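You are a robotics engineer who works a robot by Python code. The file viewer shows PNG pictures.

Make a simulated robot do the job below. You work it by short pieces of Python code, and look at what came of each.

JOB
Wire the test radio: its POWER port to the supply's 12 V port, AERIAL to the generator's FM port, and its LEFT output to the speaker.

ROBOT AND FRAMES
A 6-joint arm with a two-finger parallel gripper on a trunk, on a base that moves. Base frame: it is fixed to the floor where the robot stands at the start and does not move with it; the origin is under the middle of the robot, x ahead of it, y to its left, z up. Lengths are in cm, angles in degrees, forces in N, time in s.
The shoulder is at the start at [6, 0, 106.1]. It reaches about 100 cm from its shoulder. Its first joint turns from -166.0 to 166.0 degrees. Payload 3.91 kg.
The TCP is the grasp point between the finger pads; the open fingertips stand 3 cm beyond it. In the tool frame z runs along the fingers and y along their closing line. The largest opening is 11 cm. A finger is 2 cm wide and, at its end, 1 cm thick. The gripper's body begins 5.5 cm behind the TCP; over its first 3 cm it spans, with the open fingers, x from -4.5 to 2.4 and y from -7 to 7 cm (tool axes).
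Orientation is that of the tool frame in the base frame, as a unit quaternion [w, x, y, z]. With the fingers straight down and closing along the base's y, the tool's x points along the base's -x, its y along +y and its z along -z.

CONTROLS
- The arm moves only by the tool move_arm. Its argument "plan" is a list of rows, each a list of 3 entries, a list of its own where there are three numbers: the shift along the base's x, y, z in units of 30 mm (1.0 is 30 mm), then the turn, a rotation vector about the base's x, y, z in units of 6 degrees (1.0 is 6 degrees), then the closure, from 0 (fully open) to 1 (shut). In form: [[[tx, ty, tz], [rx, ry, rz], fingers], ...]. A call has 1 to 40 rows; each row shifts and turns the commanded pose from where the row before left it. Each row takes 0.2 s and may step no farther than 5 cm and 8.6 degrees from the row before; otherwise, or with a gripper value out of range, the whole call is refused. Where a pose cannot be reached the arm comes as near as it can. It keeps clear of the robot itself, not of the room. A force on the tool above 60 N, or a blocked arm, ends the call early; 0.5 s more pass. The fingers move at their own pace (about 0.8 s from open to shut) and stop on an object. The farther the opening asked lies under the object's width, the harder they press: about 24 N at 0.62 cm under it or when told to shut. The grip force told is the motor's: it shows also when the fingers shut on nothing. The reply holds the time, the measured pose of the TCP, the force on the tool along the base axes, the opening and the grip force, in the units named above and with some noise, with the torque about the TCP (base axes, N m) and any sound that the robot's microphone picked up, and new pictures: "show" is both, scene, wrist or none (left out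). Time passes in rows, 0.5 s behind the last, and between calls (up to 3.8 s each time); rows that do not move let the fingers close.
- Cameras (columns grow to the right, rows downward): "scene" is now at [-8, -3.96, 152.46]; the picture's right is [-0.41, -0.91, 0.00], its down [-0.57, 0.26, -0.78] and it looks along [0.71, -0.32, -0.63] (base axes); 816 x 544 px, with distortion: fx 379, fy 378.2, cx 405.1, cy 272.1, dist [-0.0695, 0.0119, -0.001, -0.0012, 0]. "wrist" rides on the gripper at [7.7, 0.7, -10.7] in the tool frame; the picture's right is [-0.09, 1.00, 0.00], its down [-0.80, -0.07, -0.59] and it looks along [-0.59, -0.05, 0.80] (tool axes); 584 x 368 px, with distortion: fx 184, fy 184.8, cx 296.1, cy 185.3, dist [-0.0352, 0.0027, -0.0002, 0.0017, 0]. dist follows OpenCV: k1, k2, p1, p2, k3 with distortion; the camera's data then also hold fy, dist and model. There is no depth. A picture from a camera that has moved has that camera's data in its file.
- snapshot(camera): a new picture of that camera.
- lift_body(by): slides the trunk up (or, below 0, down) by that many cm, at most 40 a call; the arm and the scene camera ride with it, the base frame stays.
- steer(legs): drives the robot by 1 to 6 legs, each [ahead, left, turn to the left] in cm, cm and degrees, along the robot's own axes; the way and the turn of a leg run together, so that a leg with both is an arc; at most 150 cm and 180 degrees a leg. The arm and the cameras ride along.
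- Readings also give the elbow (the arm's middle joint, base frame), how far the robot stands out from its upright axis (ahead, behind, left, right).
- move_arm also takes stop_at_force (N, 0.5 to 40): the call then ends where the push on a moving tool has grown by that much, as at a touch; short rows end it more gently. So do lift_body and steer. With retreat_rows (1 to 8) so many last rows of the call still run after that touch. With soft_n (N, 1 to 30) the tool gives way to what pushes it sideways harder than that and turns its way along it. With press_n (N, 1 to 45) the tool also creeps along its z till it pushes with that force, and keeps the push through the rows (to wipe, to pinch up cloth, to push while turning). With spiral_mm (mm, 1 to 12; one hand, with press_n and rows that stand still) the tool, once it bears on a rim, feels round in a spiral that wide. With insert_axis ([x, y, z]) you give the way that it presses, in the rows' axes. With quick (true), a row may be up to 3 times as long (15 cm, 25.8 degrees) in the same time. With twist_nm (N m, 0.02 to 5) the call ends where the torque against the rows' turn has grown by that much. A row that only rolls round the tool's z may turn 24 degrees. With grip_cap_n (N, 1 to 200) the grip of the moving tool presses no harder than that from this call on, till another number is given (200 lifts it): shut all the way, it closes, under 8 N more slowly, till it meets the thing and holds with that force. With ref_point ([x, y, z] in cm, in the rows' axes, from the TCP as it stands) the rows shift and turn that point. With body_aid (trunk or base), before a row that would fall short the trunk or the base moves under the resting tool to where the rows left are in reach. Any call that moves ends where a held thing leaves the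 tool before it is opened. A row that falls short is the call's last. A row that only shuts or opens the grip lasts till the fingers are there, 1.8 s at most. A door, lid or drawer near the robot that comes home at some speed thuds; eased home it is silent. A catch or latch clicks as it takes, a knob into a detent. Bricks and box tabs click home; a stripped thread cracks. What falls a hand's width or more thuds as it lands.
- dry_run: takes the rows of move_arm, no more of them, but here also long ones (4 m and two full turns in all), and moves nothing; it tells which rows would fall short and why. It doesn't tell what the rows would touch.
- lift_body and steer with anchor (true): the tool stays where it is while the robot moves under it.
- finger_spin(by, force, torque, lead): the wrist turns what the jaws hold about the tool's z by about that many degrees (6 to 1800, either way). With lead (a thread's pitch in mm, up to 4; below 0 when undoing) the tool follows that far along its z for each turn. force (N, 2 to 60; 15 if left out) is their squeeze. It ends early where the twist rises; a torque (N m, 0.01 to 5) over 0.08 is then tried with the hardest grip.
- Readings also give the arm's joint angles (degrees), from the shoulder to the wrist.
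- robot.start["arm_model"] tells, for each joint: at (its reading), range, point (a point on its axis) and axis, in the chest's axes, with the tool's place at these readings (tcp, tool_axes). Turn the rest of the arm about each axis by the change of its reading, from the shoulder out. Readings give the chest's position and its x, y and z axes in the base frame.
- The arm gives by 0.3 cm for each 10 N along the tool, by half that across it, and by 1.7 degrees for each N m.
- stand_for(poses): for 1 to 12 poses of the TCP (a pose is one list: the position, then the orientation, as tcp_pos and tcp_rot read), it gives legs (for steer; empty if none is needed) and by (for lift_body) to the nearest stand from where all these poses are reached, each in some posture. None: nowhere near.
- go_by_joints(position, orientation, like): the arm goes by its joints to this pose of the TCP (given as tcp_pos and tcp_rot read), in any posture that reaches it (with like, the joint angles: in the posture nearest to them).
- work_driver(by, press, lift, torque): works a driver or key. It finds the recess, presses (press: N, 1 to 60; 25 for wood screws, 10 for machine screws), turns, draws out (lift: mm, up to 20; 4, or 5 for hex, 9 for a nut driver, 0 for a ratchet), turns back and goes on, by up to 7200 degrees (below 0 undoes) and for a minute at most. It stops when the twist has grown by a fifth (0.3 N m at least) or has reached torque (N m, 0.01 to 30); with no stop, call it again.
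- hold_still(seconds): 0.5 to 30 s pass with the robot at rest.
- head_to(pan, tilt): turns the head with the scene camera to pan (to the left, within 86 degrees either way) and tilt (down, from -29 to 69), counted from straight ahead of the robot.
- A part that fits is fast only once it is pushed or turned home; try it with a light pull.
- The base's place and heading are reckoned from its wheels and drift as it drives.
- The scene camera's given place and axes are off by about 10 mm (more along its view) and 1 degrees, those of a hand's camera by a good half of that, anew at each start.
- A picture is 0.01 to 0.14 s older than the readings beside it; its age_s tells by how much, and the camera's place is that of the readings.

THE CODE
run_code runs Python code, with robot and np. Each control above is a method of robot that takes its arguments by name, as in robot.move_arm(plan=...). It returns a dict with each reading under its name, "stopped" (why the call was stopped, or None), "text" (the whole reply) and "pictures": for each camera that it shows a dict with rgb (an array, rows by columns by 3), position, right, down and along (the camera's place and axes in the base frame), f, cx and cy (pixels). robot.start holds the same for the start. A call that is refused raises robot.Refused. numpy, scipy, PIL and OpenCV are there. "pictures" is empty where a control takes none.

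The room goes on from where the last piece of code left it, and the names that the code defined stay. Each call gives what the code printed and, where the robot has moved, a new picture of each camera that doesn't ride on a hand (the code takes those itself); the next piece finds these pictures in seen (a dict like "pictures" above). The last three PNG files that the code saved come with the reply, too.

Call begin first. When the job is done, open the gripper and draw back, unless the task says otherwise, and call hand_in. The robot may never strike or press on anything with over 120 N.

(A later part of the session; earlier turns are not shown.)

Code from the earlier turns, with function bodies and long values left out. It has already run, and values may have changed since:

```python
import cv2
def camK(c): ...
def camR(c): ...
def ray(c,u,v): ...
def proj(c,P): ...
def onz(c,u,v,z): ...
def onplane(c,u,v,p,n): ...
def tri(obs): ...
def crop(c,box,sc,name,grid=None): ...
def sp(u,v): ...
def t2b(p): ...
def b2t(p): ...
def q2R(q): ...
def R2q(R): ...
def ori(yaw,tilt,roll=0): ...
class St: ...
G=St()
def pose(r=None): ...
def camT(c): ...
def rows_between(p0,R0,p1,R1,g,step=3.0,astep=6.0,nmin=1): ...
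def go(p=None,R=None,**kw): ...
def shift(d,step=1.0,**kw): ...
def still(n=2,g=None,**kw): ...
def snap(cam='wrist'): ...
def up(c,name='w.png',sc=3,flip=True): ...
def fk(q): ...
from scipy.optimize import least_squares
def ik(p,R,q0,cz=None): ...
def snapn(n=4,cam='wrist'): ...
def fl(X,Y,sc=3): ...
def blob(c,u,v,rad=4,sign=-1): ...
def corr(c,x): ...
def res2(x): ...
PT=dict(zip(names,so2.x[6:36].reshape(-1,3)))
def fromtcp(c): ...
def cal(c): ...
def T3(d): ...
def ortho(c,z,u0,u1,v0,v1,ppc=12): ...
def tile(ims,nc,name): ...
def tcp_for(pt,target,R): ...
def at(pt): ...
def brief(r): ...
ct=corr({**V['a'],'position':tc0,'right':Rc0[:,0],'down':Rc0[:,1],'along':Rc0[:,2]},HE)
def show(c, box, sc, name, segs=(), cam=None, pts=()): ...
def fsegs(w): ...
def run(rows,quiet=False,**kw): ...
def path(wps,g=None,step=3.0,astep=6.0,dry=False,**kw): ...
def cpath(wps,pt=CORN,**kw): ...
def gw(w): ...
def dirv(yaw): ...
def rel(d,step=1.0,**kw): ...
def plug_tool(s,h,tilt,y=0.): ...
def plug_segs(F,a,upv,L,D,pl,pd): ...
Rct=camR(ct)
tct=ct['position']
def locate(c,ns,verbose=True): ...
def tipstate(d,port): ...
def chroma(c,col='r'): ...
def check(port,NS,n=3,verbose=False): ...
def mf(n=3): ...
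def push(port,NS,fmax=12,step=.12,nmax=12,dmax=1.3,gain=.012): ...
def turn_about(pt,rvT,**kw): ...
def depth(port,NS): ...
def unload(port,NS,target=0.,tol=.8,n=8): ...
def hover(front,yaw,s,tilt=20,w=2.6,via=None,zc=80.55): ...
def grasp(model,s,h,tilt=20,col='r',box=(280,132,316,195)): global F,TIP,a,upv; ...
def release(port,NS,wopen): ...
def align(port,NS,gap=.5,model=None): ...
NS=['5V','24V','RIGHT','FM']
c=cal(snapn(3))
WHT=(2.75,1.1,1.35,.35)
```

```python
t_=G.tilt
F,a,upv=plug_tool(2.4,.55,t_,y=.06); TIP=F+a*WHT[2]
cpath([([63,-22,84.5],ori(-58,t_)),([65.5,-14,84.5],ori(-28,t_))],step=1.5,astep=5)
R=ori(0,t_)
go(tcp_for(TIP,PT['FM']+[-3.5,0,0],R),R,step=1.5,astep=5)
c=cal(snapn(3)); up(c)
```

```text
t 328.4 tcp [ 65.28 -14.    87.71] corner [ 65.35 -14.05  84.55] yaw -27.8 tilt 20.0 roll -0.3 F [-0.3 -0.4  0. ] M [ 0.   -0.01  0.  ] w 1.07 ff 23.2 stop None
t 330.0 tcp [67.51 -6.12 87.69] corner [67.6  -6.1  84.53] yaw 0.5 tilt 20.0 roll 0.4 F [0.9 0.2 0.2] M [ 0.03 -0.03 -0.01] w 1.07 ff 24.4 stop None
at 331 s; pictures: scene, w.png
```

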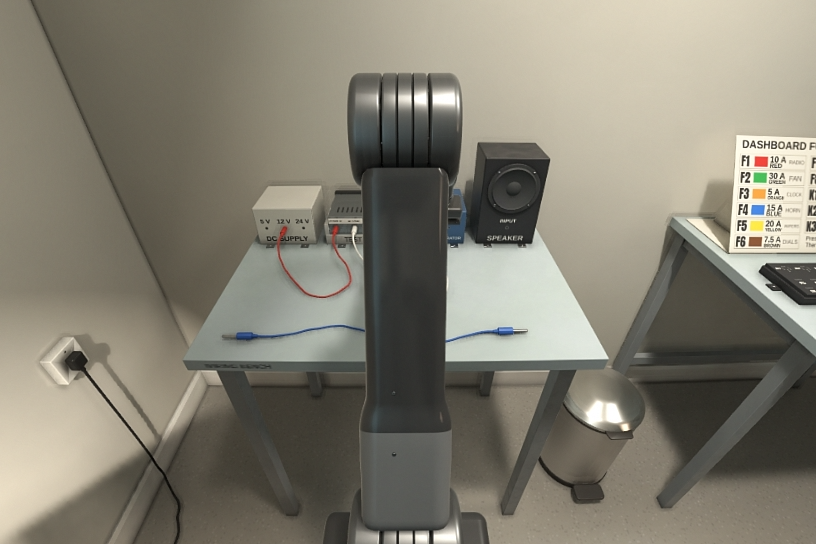

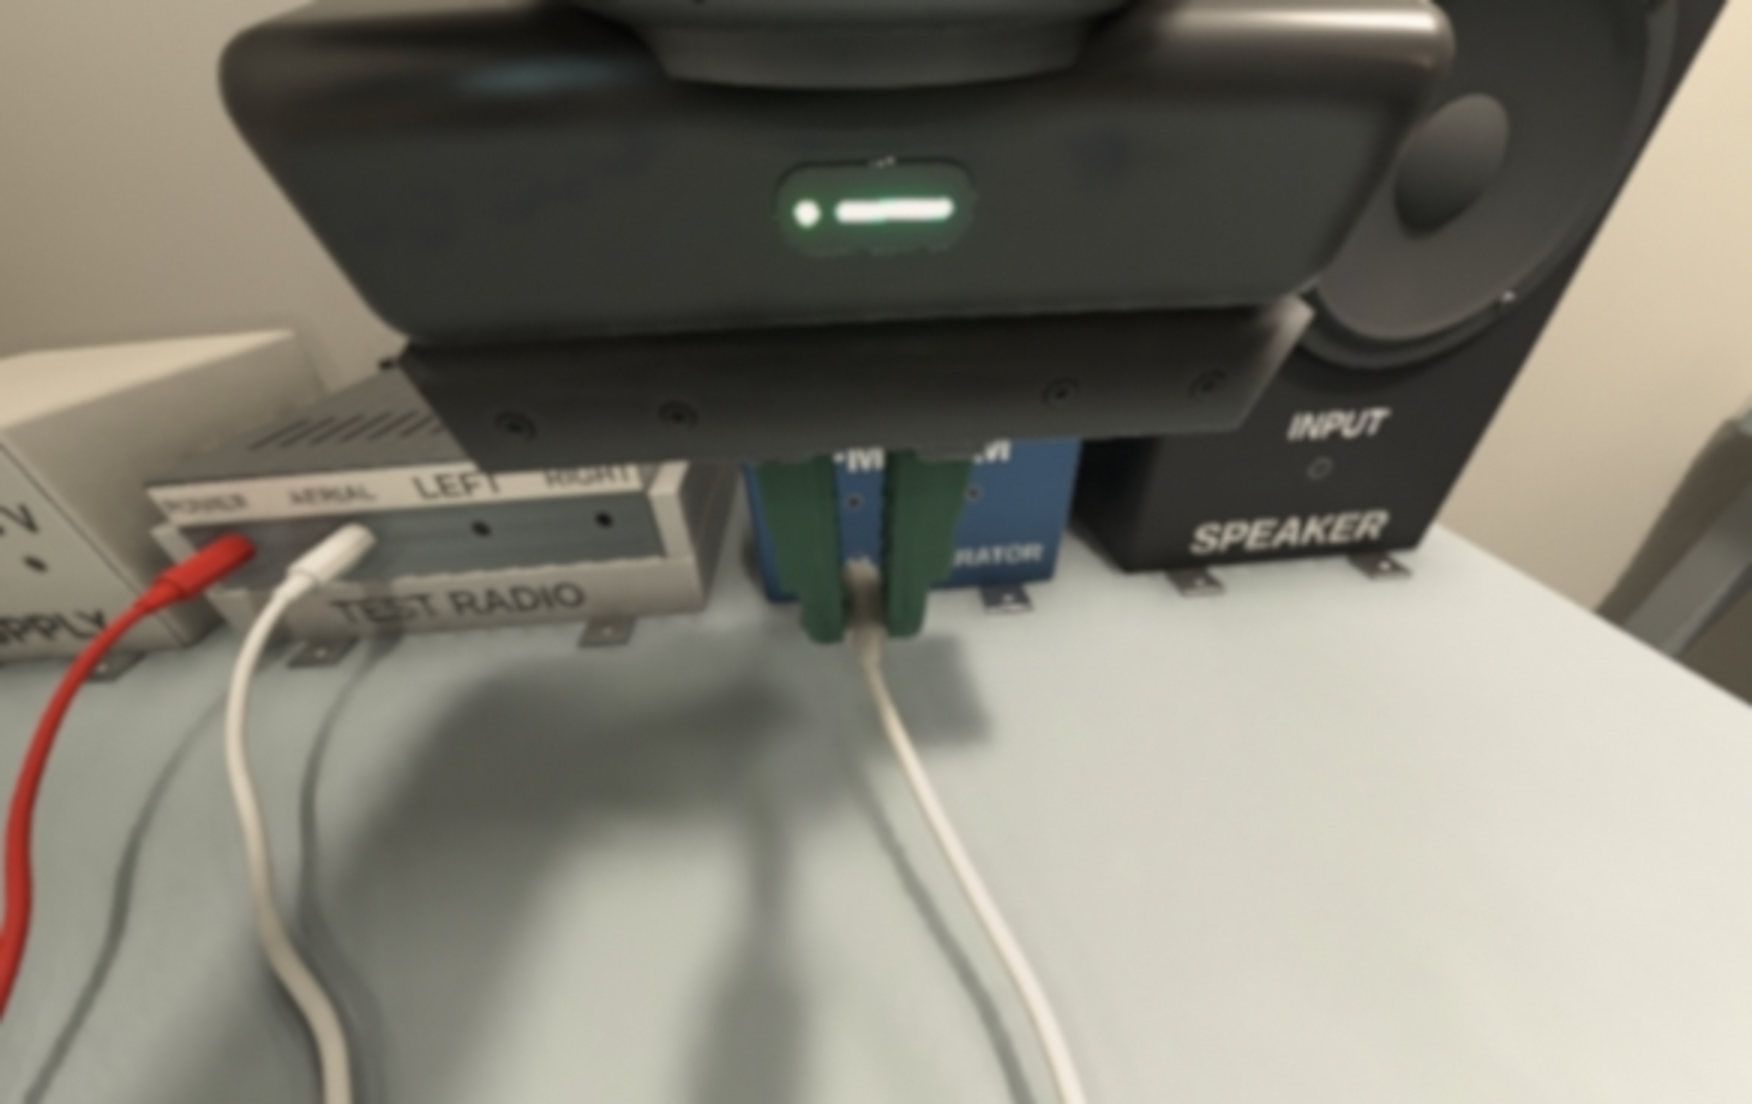

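```python
from scipy.ndimage import map_coordinates
from scipy.optimize import minimize
def symc(c,n,u,v,rad):
    g=c['rgb'].astype(float); g=g[...,2]-g[...,0]*.5 if n in('FM','AM') else g.mean(2)
    x0,y0=int(round(u)),int(round(v)); m=rad+8
    g=np.pad(g,m,mode='edge')[y0:y0+2*m+1,x0:x0+2*m+1]; g=cv2.GaussianBlur(g,(0,0),.6)
    yy,xx=np.mgrid[-rad:rad+.1:.5,-rad:rad+.1:.5]; k=np.hypot(xx,yy)<=rad; xx,yy=xx[k],yy[k]
    def f(p):
        A=map_coordinates(g,[m+p[1]+yy,m+p[0]+xx],order=3); B=A[::-1]
        s_=(A+B)/2; d_=(A-B)/2; M=np.c_[xx,yy]; d_=d_-M@np.linalg.lstsq(M,d_,rcond=None)[0]
        return (d_**2).mean()/(s_.var()+1e-3)
    best=min(((f((i,j)),i,j) for i in np.arange(-2.5,2.6,1) for j in np.arange(-2.5,2.6,1)))
    o=minimize(f,best[1:],method='Nelder-Mead',options={'xatol':.02,'fatol':1e-5,'initial_simplex':np.array(best[1:])+np.array([[0,0],[.4,0],[0,.4]])})
    return x0+o.x[0],y0+o.x[1],o.fun
def locate(c,ns,verbose=True):
    obs=[]
    for n in ns:
        u,v=proj(c,PT[n]); dep=(PT[n]-c['position'])@c['along']
        if not(10<u<574 and 10<v<358): continue
        rad=int(np.clip(round((.55 if n=='SPK' else .4)*184/dep+.8),3,9))
        uu,vv,q=symc(c,n,u,v,rad)
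        if q<.08 and np.hypot(uu-u,vv-v)<4: obs.append((n,uu,vv))
    def f(x):
        d=corr(c,x); return np.r_[np.concatenate([proj(d,PT[n])-[u,v] for n,u,v in obs])/.15,x/np.array([.1]*3+[.15]*3)]
    s_=least_squares(f,np.zeros(6),loss='soft_l1',f_scale=2); d=corr(c,s_.x)
    if verbose or len(obs)<3: print('fit',s_.x.round(2),{n:(proj(d,PT[n])-[u,v]).round(1).tolist() for n,u,v in obs})
    Rt=camR(d)@Rct.T; pt=d['position']-Rt@tct
    d['tool']=(pt,Rt); return d
NS=['24V','LEFT','RIGHT','AM','SPK']
e=align('FM',NS,model=WHT)
```

```text
fit [-0.    0.02  0.1  -0.01  0.1  -0.04] {'24V': [-0.0, -0.0], 'LEFT': [0.1, 0.0], 'RIGHT': [-0.0, 0.0], 'AM': [-0.1, 0.1], 'SPK': [0.1, -0.1]}
tip-port [-3.49  0.15 -0.07] axis yaw 0.4 pitch -0.4
tip-port [-1.43 -0.12 -0.13] axis yaw 0.4 pitch -0.4
fit [ 0.02 -0.06  0.07  0.05  0.15  0.01] {'LEFT': [-0.0, 0.0], 'RIGHT': [0.0, -0.0], 'AM': [-0.0, 0.0], 'SPK': [0.0, -0.0]}
tip-port [-0.5  -0.06  0.04] axis yaw 0.4 pitch -0.4
tip-port [-0.41 -0.08  0.06] axis yaw 0.4 pitch -0.3
tip-port [-0.33  0.03  0.07] axis yaw 0.4 pitch -0.5
tip-port [-0.33  0.03  0.08] axis yaw 0.4 pitch -0.5
at 337 s; pictures: scene, a.png
```

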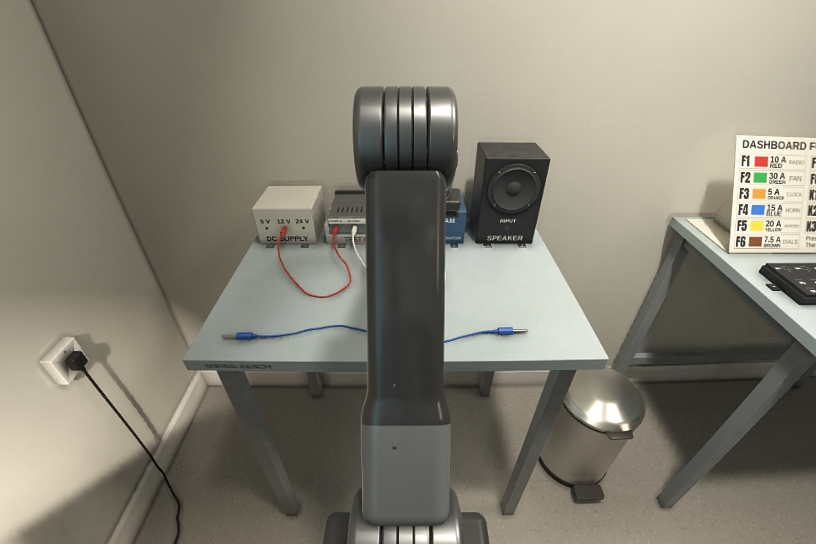

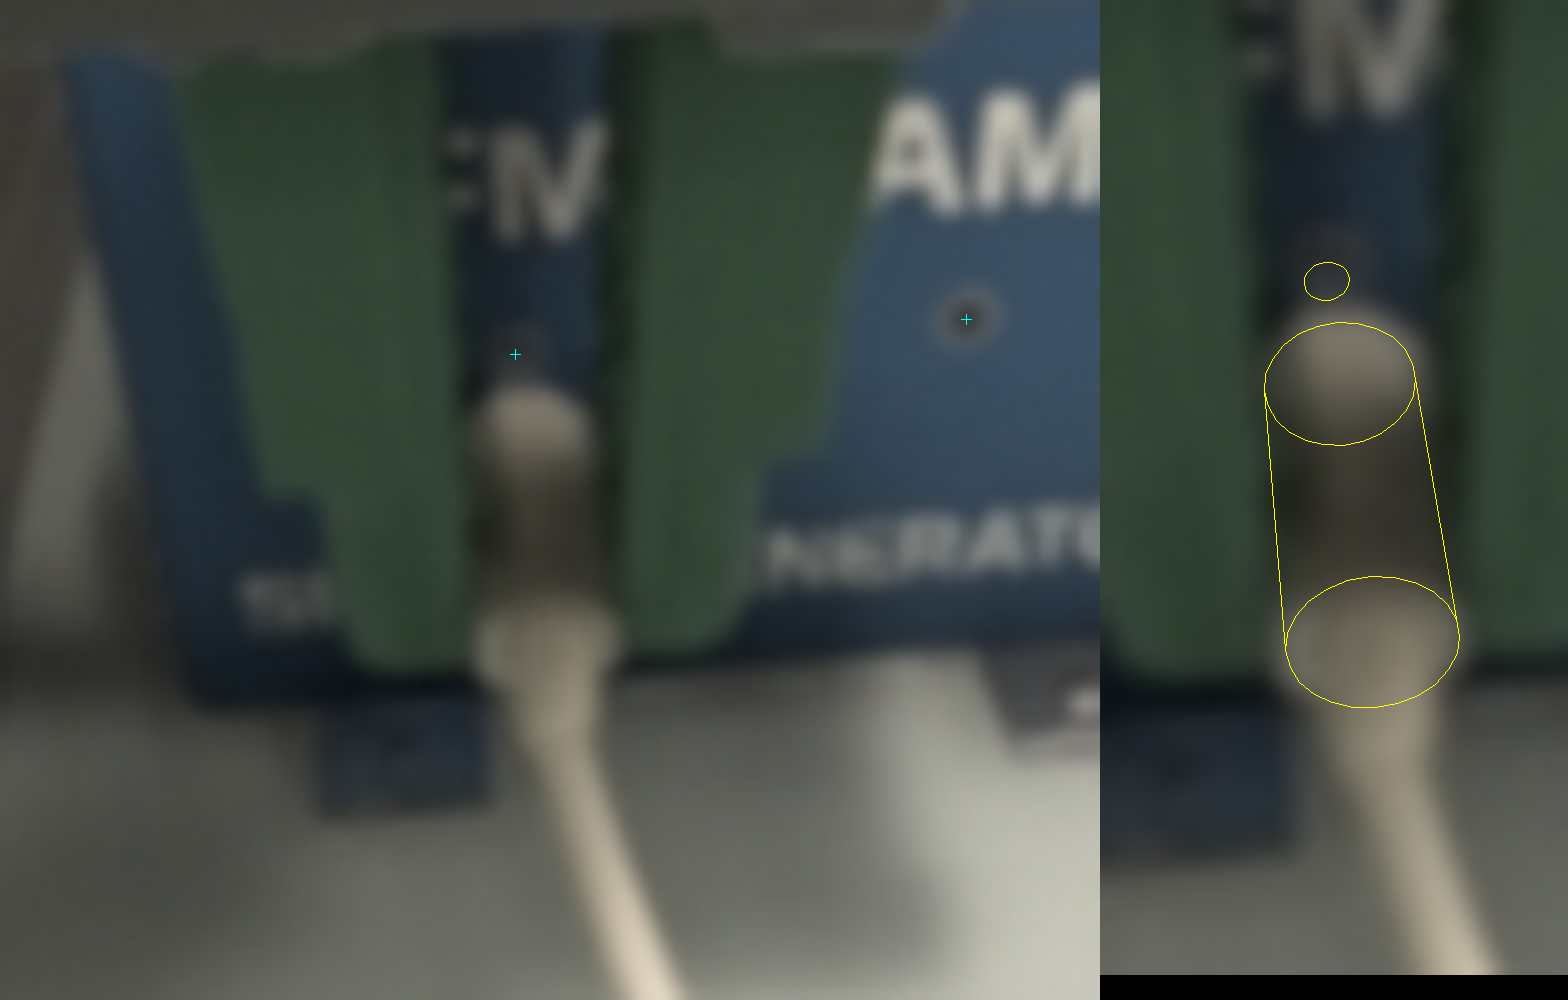

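```python
rel([0,-.02,-.1],quiet=True); e=check('FM',NS)
rel([.45-e[0],0,0],step=.06,stop_at_force=4)
e=check('FM',NS); print(mf())
```

```text
tip-port [-0.23  0.02 -0.13] axis yaw 0.4 pitch -0.3
t 340.9 tcp [71.39 -6.31 87.55] corner [71.48 -6.3  84.39] yaw 0.5 tilt 20.0 roll 0.2 F [-1.3  0.3 -1.3] M [0.04 0.05 0.  ] w 1.07 ff 23.9 stop None
tip-port [ 0.42  0.01 -0.19] axis yaw 0.4 pitch -0.5
[-1.68   0.275 -0.68 ]
at 342 s; pictures: scene
```

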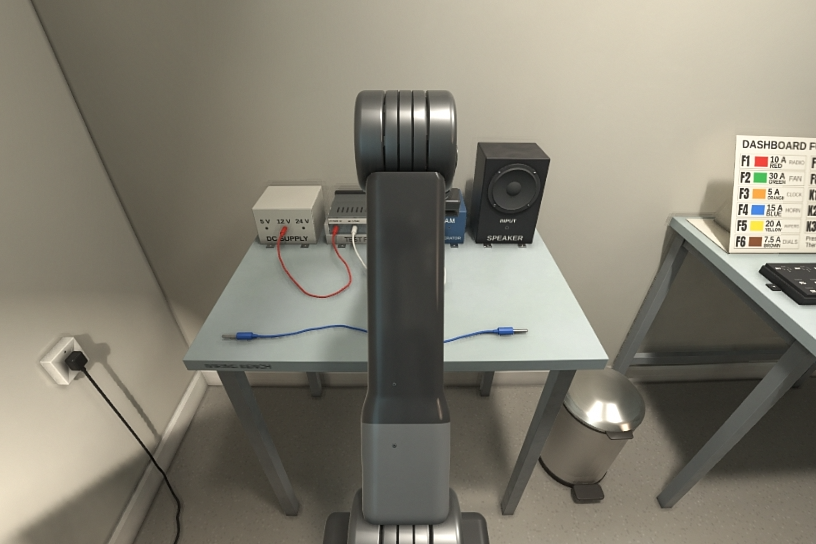

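```python
e=push('FM',NS,fmax=15.5,step=.13,nmax=18,dmax=1.7); brief(G.last)
show(G.d,(240,120,350,220),9,'a.png',plug_segs(F,a,upv,*WHT),ct)
```

```text
F [-1.5  0.4 -0.5] tip [ 0.42  0.01 -0.19] w 1.07
F [-2.7  0.2 -0.9] tip [ 0.49  0.02 -0.19] w 1.07
F [-3.1  0.  -0.8] tip [ 0.6   0.01 -0.19] w 1.07
F [-3.1 -0.2 -0.9] tip [ 0.75  0.02 -0.19] w 1.07
F [-3.8  0.5  1.2] tip [ 0.87  0.01 -0.2 ] w 1.07
F [-5.3  0.2  0.1] tip [ 0.93  0.02 -0.2 ] w 1.07
F [-7.1  2.   0.4] tip [ 0.99  0.01 -0.2 ] w 1.07
F [-9.7  0.7 -0.2] tip [ 1.06  0.02 -0.2 ] w 1.07
F [-10.9   0.2  -0.3] tip [ 1.09  0.02 -0.21] w 1.07
F [-9.   0.6 -0.7] tip [ 1.34  0.02 -0.19] w 1.07
   >> ['heard: snap']
F [-8.8  0.3  0.9] tip [ 1.45  0.02 -0.2 ] w 1.07
F [-9.7  0.7 -0.2] tip [ 1.53  0.02 -0.2 ] w 1.07
F [-13.7   0.6   1.8] tip [ 1.53  0.02 -0.19] w 1.07
F [-16.8   0.8   1.6] tip [ 1.53  0.02 -0.2 ] w 1.07
t 357.8 tcp [72.57 -6.38 87.54] corner [72.62 -6.39 84.38] yaw 0.3 tilt 19.2 roll -0.2 F [-17.    1.    2.2] M [-0.01  0.37  0.03] w 1.07 ff 23.6 stop None
   mean F [-16.79   0.76   1.59]
at 358 s; pictures: scene, a.png
```

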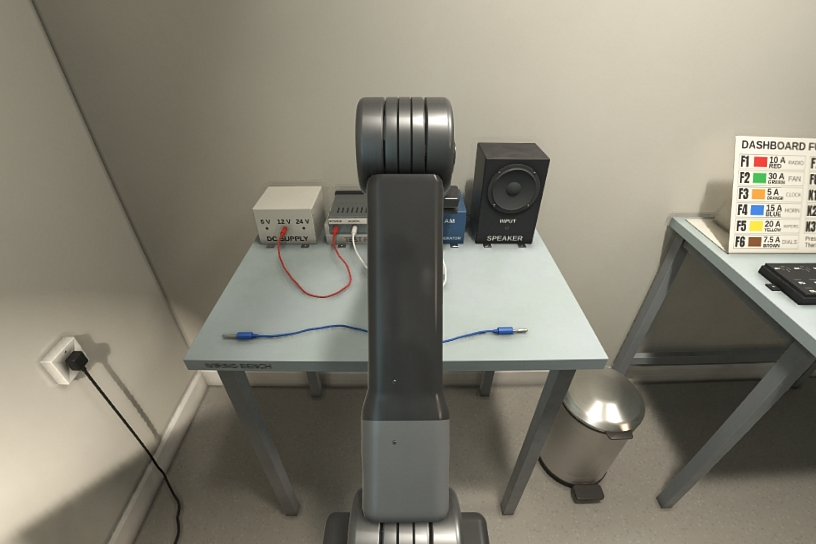

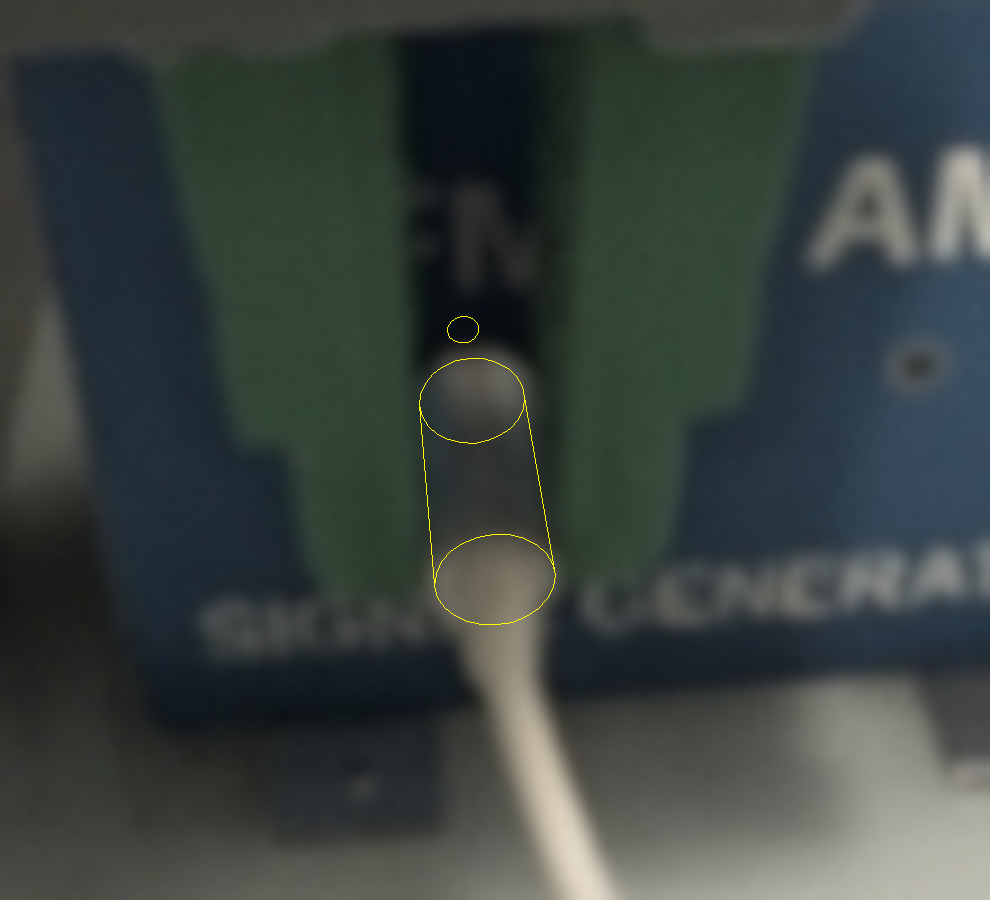

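```python
release('FM',NS,2.3)
go([52,5,104],ori(0,5))
c=cal(snapn(3)); ortho(c,80.7,34,78,-37,41,22).save('a.png')
cpath([([45,28,88],ori(0,12))])
c=cal(snapn(3)); ortho(c,80.75,35,49,18,38,70).save('b.png')
```

```text
F [-16.8   0.7   1.4] tip [ 1.53  0.02 -0.2 ]
F [-9.   0.3 -0.6] tip [ 1.54  0.02 -0.19]
F [-3.6  0.3 -1.1] tip [ 1.53  0.02 -0.17]
F [ 0.2  0.  -1. ] tip [ 1.53  0.02 -0.16]
F [ 3.2  0.1 -0.9] tip [ 1.53  0.02 -0.15]
F [ 0.8  0.4 -0.3] tip [ 1.53  0.02 -0.15]
F [-4.9 -1.5  0.1] tip [ 1.53  0.02 -0.17]
t 366.6 tcp [72.52 -6.39 87.56] corner [72.59 -6.41 84.4 ] yaw 0.3 tilt 19.6 roll -0.3 F [0.3 0.9 0.1] M [-0.    0.01 -0.01] w 2.25 ff 0.0 stop None
   mean F [ 0.14  0.05 -0.22]
t 368.0 tcp [71.98 -6.14 90.17] corner [72.08 -6.16 87.01] yaw 0.3 tilt 20.2 roll -0.3 F [ 0.2 -0.8  0. ] M [0.02 0.01 0.  ] w 2.25 ff 0.1 stop None
t 369.3 tcp [66.95 -6.23 96.1 ] corner [67.04 -6.24 92.94] yaw 0.3 tilt 20.2 roll -0.3 F [-0.4 -0.1  0.1] M [-0.03  0.02  0.  ] w 2.25 ff 0.0 stop None
t 371.2 tcp [ 51.95   5.28 104.03] corner [ 51.25   5.3  100.95] yaw 0.0 tilt 5.7 roll 0.3 F [0.  0.1 0.2] M [-0.   -0.01  0.  ] w 2.25 ff 0.2 stop None
t 374.7 tcp [45.48 28.07 90.88] corner [45.13 28.09 87.74] yaw -0.2 tilt 12.1 roll 0.3 F [0.2 0.  0.6] M [-0.01  0.02 -0.02] w 2.25 ff 0.1 stop None
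at 375 s; pictures: scene, a.png, b.png
```

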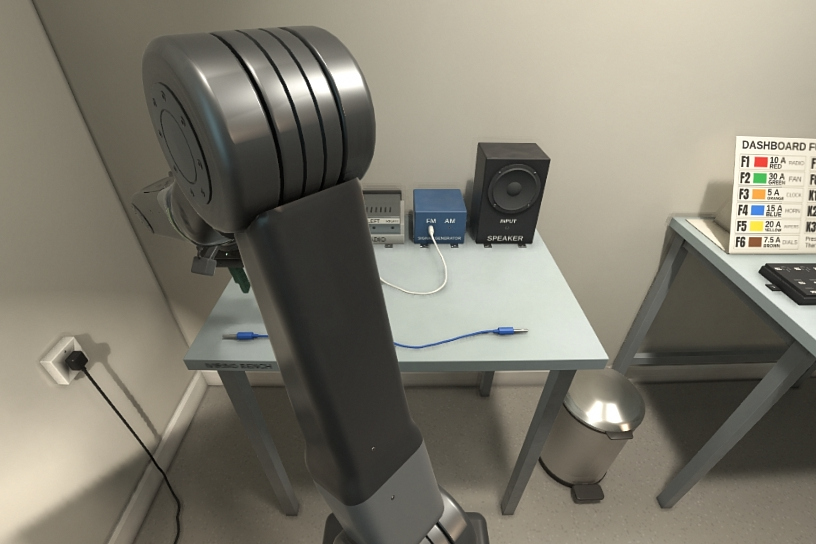

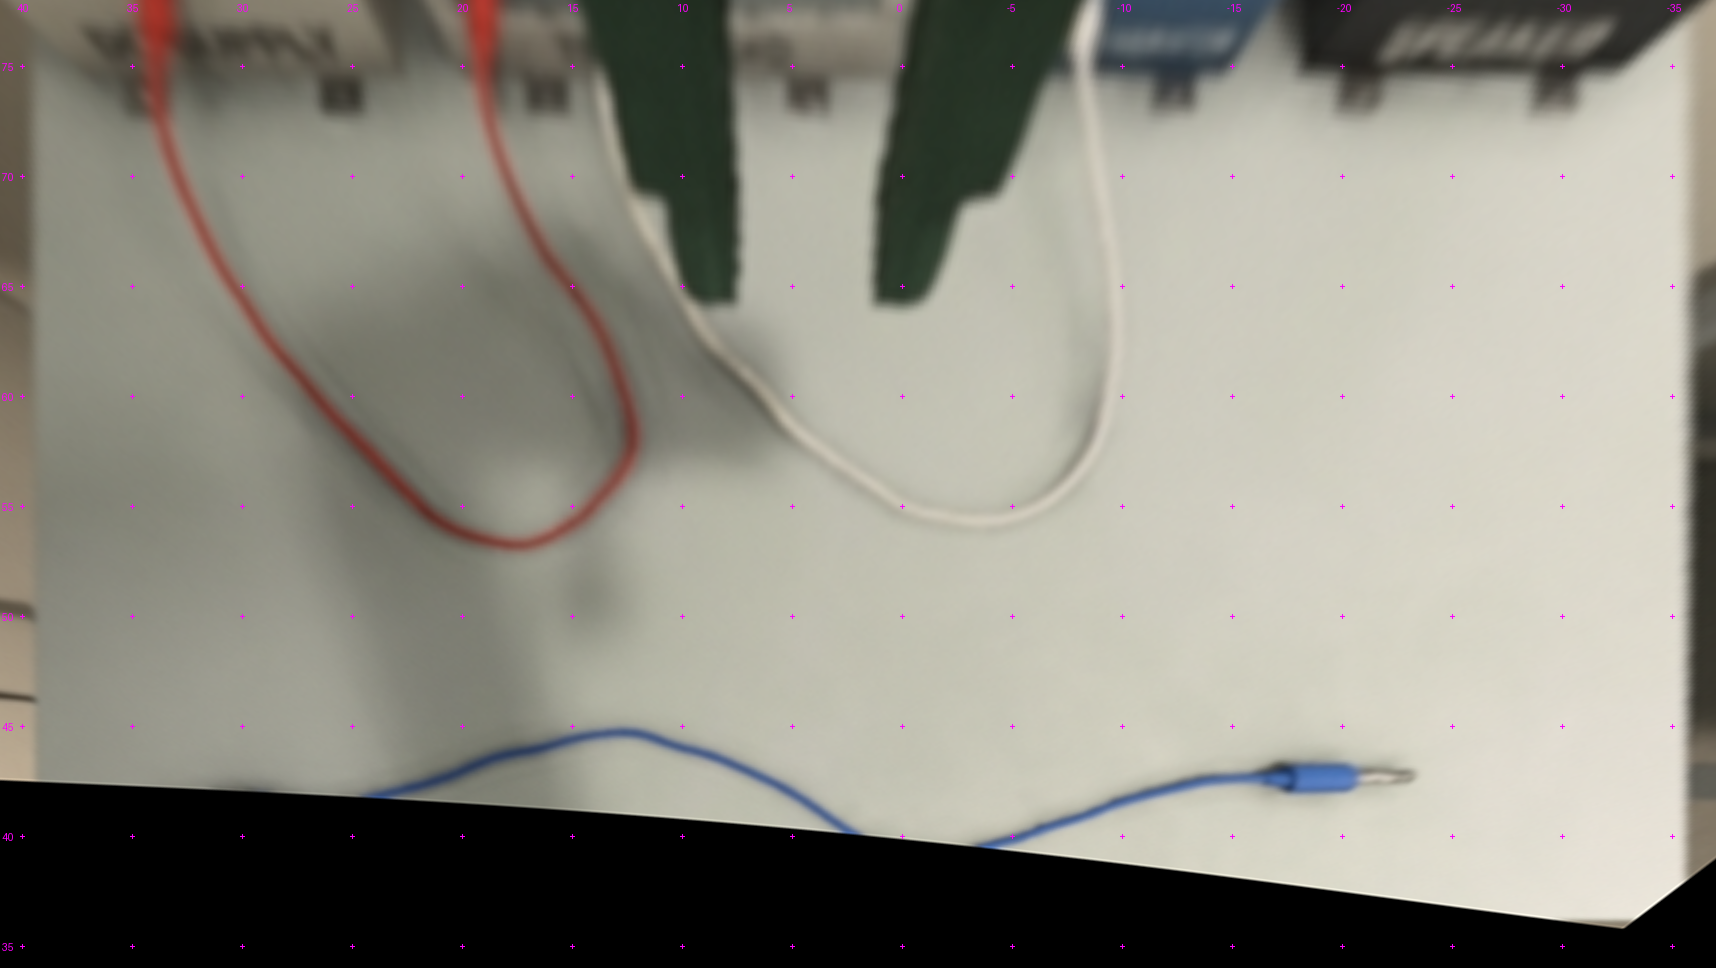

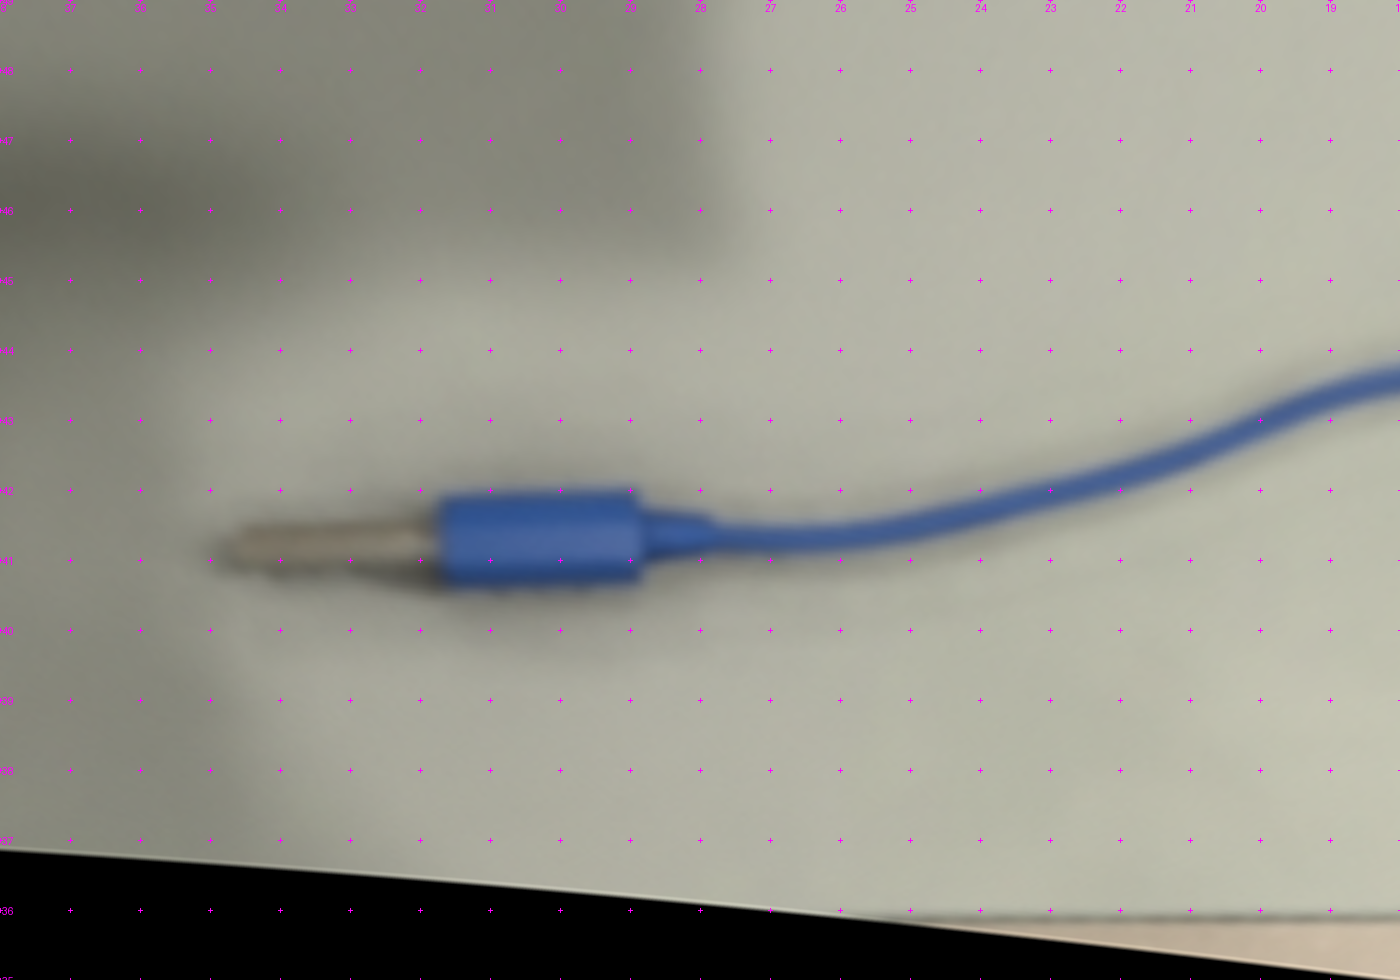

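```python
hover([41.25,31.7],92,2.35,w=2.8,via=[44,27,88],zc=80.65);
```

```text
t 379.1 tcp [44.09 27.06 91.06] corner [44.09 27.15 87.9 ] yaw 92.1 tilt 20.1 roll 0.0 F [0.3 0.4 0.4] M [-0.03 -0.   -0.01] w 2.89 ff 0.1 stop None
t 379.9 tcp [41.37 29.21 91.12] corner [41.37 29.3  87.96] yaw 92.0 tilt 20.0 roll -0.0 F [ 0.4 -0.1 -0.1] M [ 0.02  0.01 -0.02] w 2.89 ff 0.0 stop None
t 382.3 tcp [41.46 29.28 85.98] corner [41.46 29.38 82.82] yaw 91.8 tilt 20.1 roll -0.1 F [0.1 0.  0.4] M [0.01 0.   0.  ] w 2.89 ff 0.0 stop None
[-40.5, 21.6, 0.0, 91.1, 19.0, 55.9, -60.8]
at 383 s; pictures: scene, a.png
```

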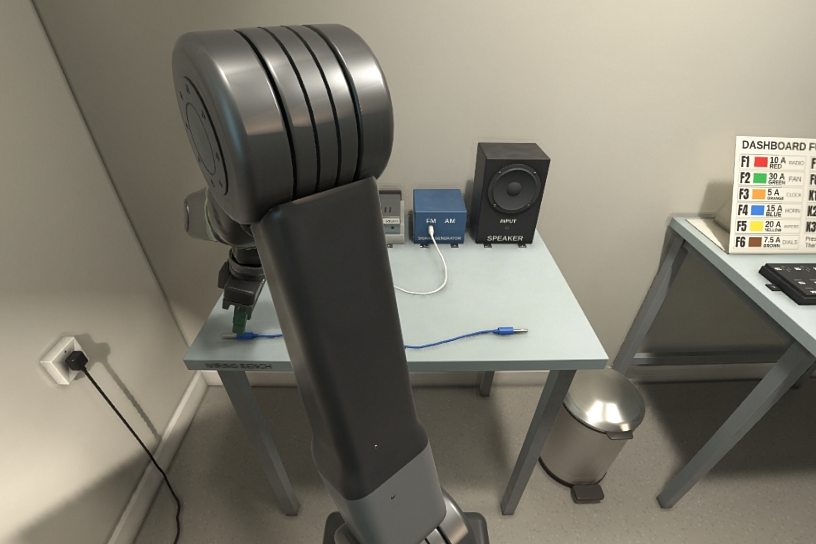

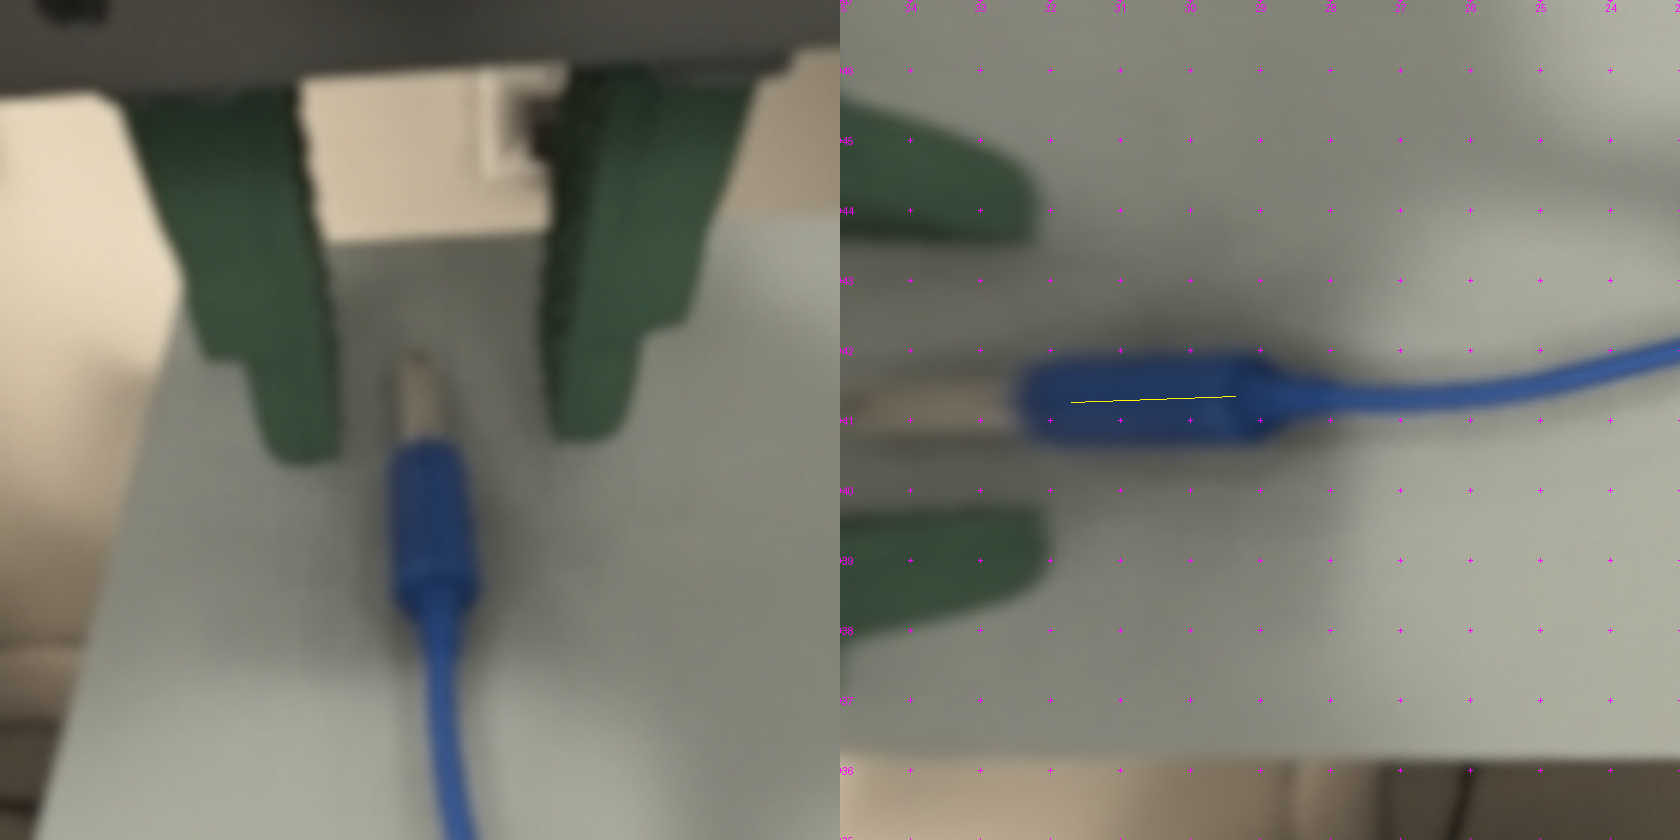

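```python
BLU=(2.8,1.3,3.05,.635)
grasp(BLU,2.35,.65,box=(280,132,316,205))
```

```text
t 384.2 tcp [41.38 29.26 83.77] corner [41.38 29.36 80.61] yaw 92.0 tilt 20.1 roll 0.1 F [-0.2  0.4 -0.4] M [-0.01 -0.02 -0.02] w 2.89 ff 0.0 stop None
t 387.0 tcp [41.28 29.19 83.1 ] corner [41.28 29.29 79.94] yaw 92.0 tilt 20.2 roll -0.0 F [ 0.9 -0.6  1.5] M [-0.01  0.02 -0.01] w 2.85 ff 0.1 stop stopped in row 12: the force on the tool changed by as much as was asked; the commanded pose now lies on the row's line, as far along as the tool got
   >> stopped in row 12: the force on the tool changed by as much as was asked; the commanded pose now lies on the row's line, as far along as the tool got
t 387.7 tcp [41.36 29.26 83.24] corner [41.36 29.36 80.08] yaw 92.0 tilt 20.2 roll -0.0 F [0.2 0.1 0.3] M [0.04 0.   0.  ] w 2.84 ff 0.2 stop None
t 389.6 tcp [41.24 29.18 83.27] corner [41.24 29.27 80.11] yaw 92.0 tilt 20.1 roll 0.1 F [-0.9  0.2  0.3] M [-0.04  0.03  0.01] w 1.25 ff 24.2 stop None
   mean F [ 0.31 -0.31  0.28]
t 391.7 tcp [41.45 29.22 87.39] corner [41.45 29.32 84.23] yaw 92.0 tilt 20.2 roll -0.0 F [ 0.  -0.7  0.2] M [ 0.01 -0.02  0.01] w 1.25 ff 23.6 stop None
at 392 s; pictures: scene, a.png
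```

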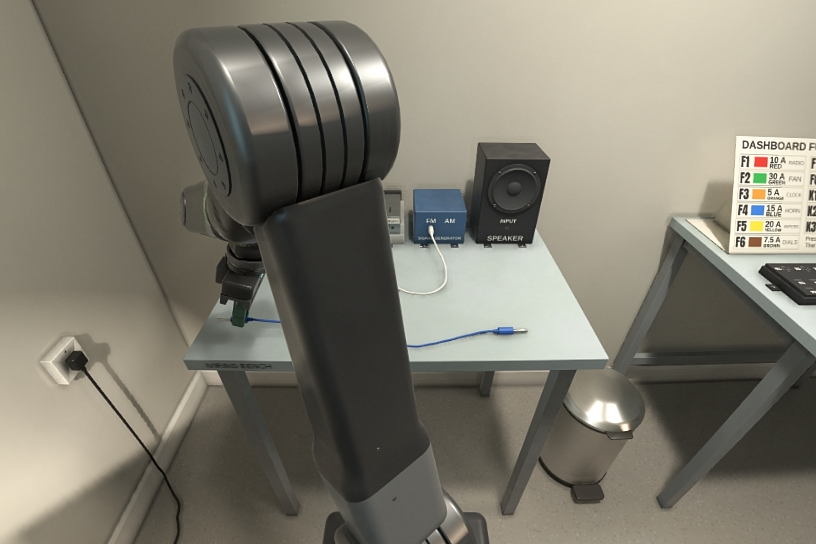

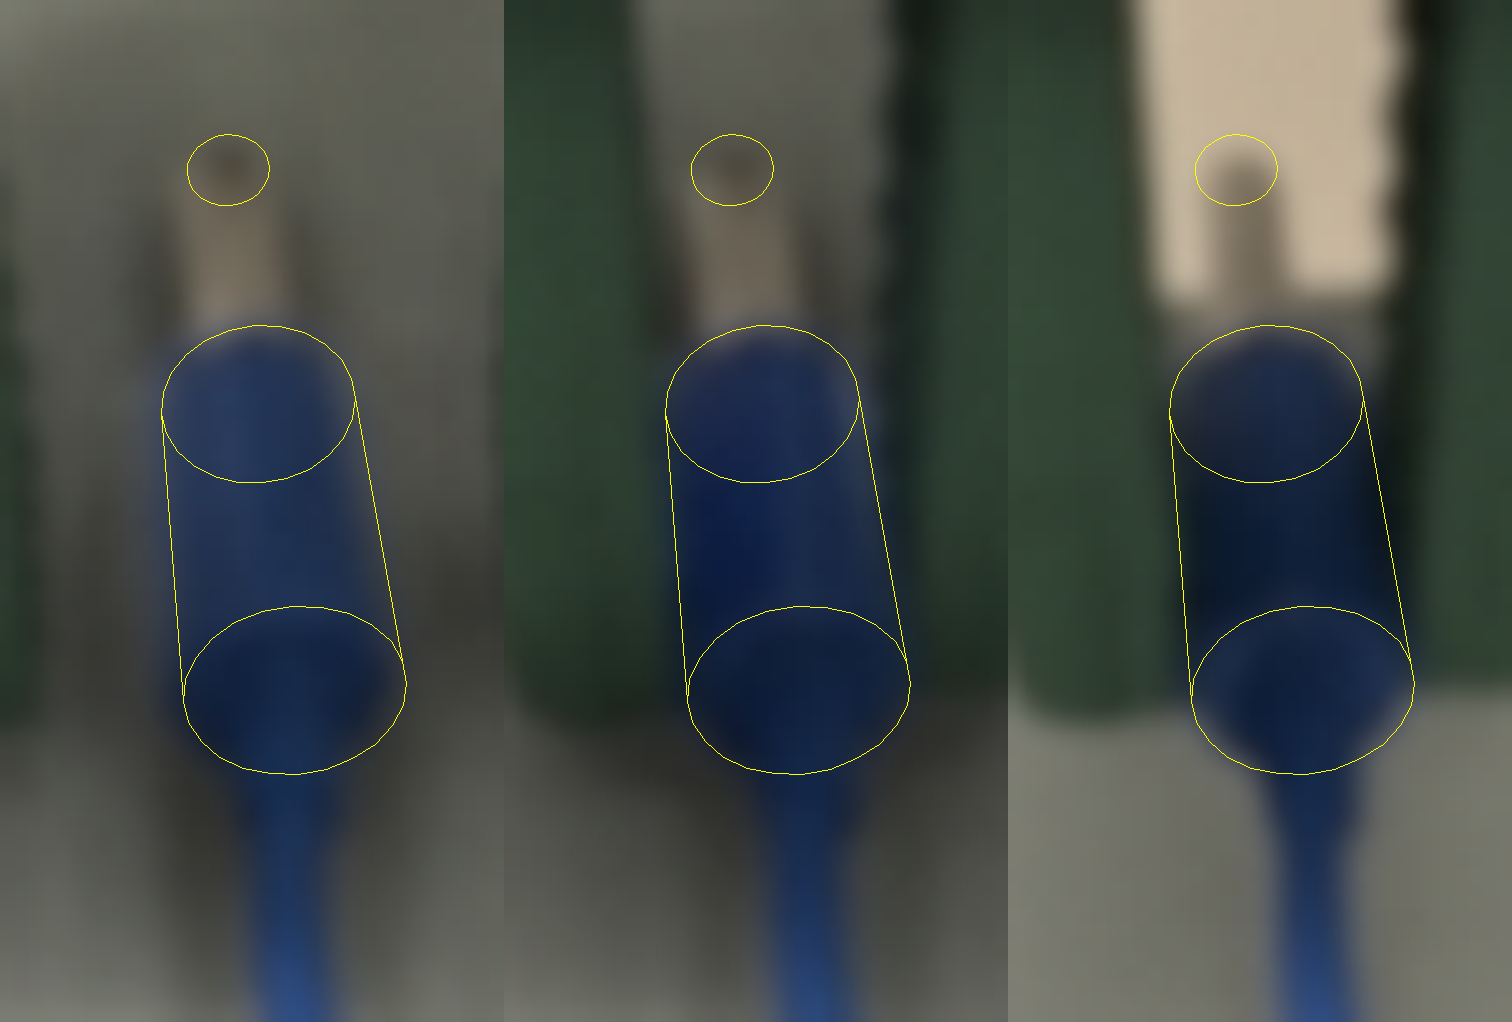

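```python
t_=G.tilt
F,a,upv=plug_tool(2.3,.65,t_,y=.02); TIP=F+a*BLU[2]
cpath([([50,23,88],ori(60,t_)),([58,13,89],ori(22,t_)),([63,8.1,87.5],ori(0,t_))],step=1.5,astep=5)
R=ori(0,t_)
go(tcp_for(TIP,PT['LEFT']+[-3.5,0,0],R),R,step=1.2,astep=5)
c=cal(snapn(3)); up(c)
```

```text
t 397.6 tcp [62.98  8.04 90.67] corner [63.08  8.04 87.51] yaw 0.1 tilt 20.3 roll 0.0 F [-0.3 -0.  -0.2] M [ 0.01  0.05 -0.03] w 1.25 ff 24.0 stop None
t 398.9 tcp [65.94  7.99 87.53] corner [66.03  7.98 84.37] yaw 0.2 tilt 20.0 roll -0.1 F [ 1.  -0.   0.1] M [0.04 0.01 0.  ] w 1.25 ff 23.8 stop None
at 400 s; pictures: scene, w.png
```

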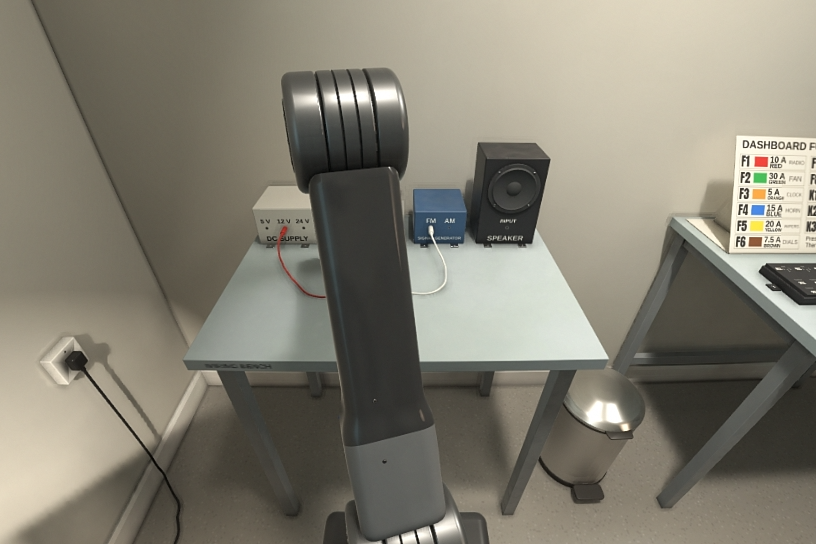

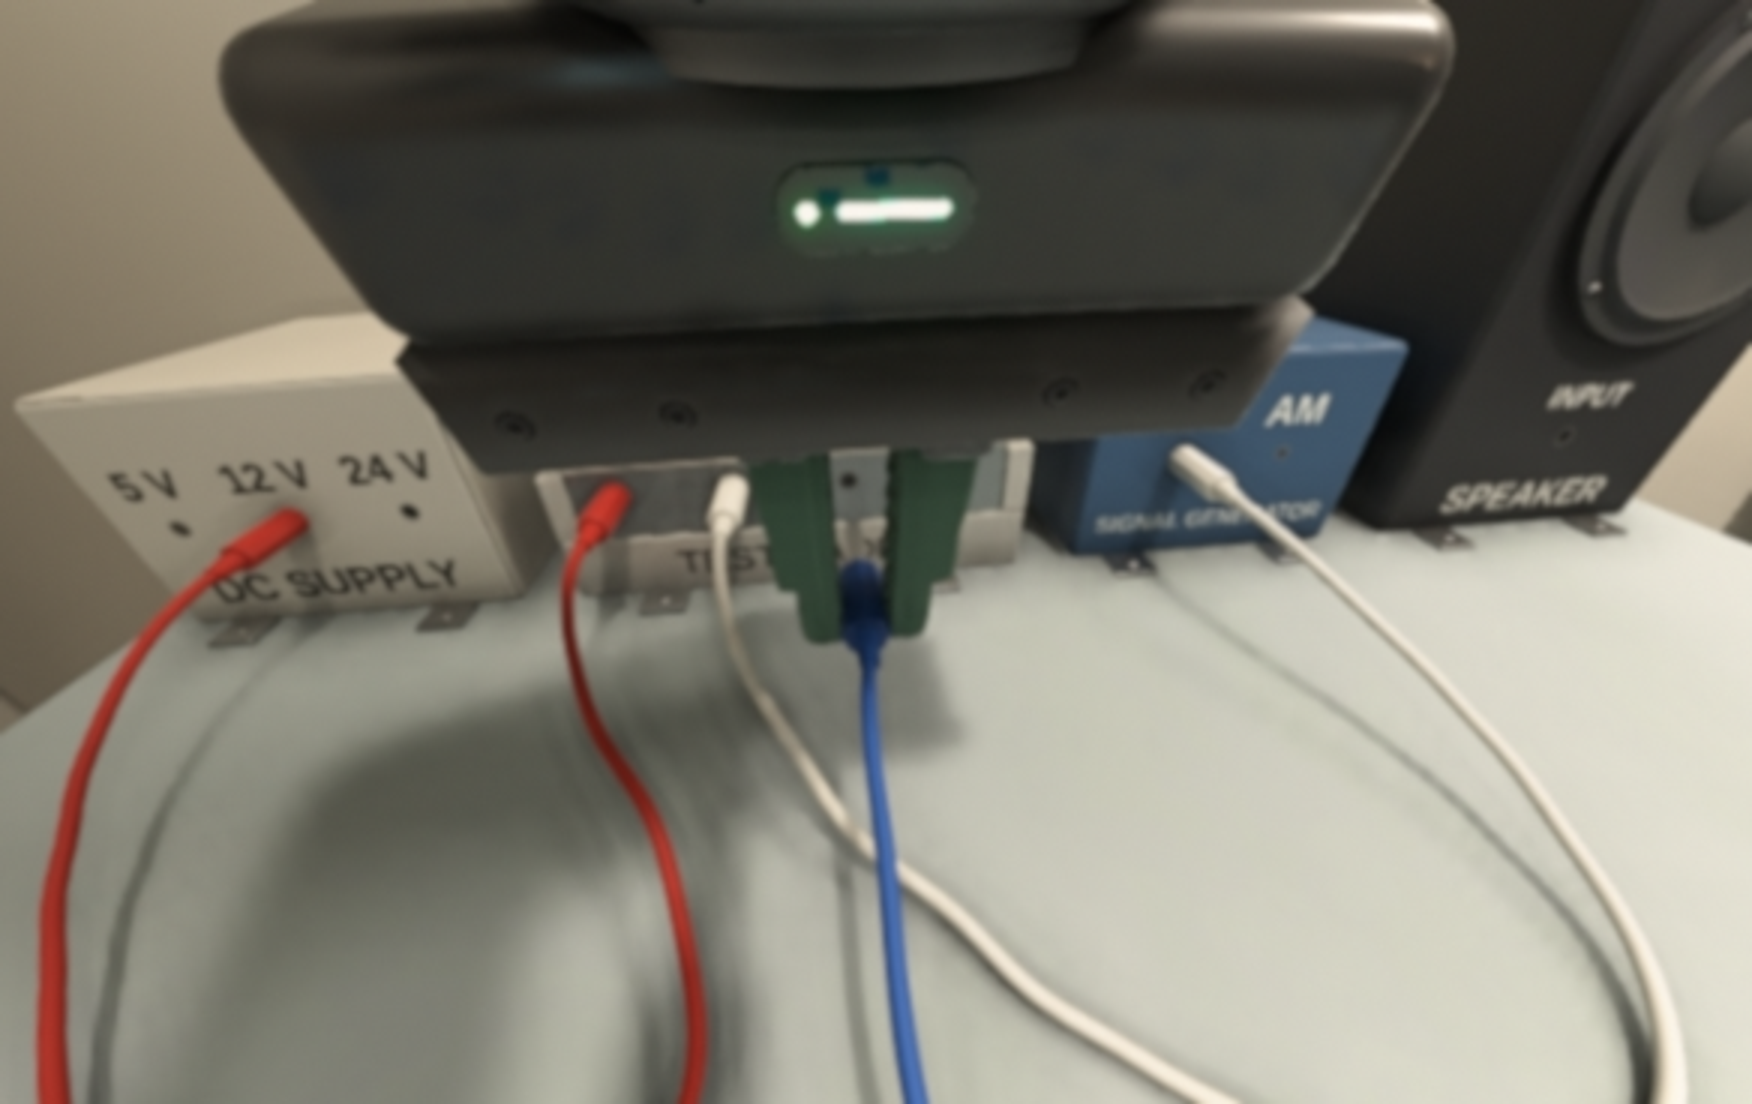

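```python
NS=['5V','24V','RIGHT','AM','SPK']
e=align('LEFT',NS,model=BLU)
print(mf(4))
```

```text
fit [ 0.09 -0.07  0.04  0.06 -0.03 -0.  ] {'5V': [0.1, -0.1], '24V': [-0.3, -0.1], 'RIGHT': [1.9, 1.4], 'AM': [-0.3, -0.1], 'SPK': [0.0, -0.1]}
tip-port [-3.47  0.06 -0.07] axis yaw 0.1 pitch -0.1
tip-port [-1.26  0.01 -0.  ] axis yaw 0.1 pitch -0.1
fit [ 0.   -0.02  0.04  0.03  0.11  0.02] {'5V': [0.0, -0.0], '24V': [-0.1, 0.0], 'RIGHT': [0.1, 0.0], 'AM': [-0.1, 0.1], 'SPK': [0.0, -0.1]}
tip-port [-0.54  0.04  0.03] axis yaw 0.1 pitch -0.1
tip-port [-0.53 -0.06 -0.  ] axis yaw 0.1 pitch -0.1
tip-port [-0.46 -0.01 -0.08] axis yaw 0.1 pitch -0.1
tip-port [-0.49  0.03  0.04] axis yaw 0.1 pitch -0.2
[-0.675 -0.042 -0.49 ]
at 414 s; pictures: scene, a.png
```

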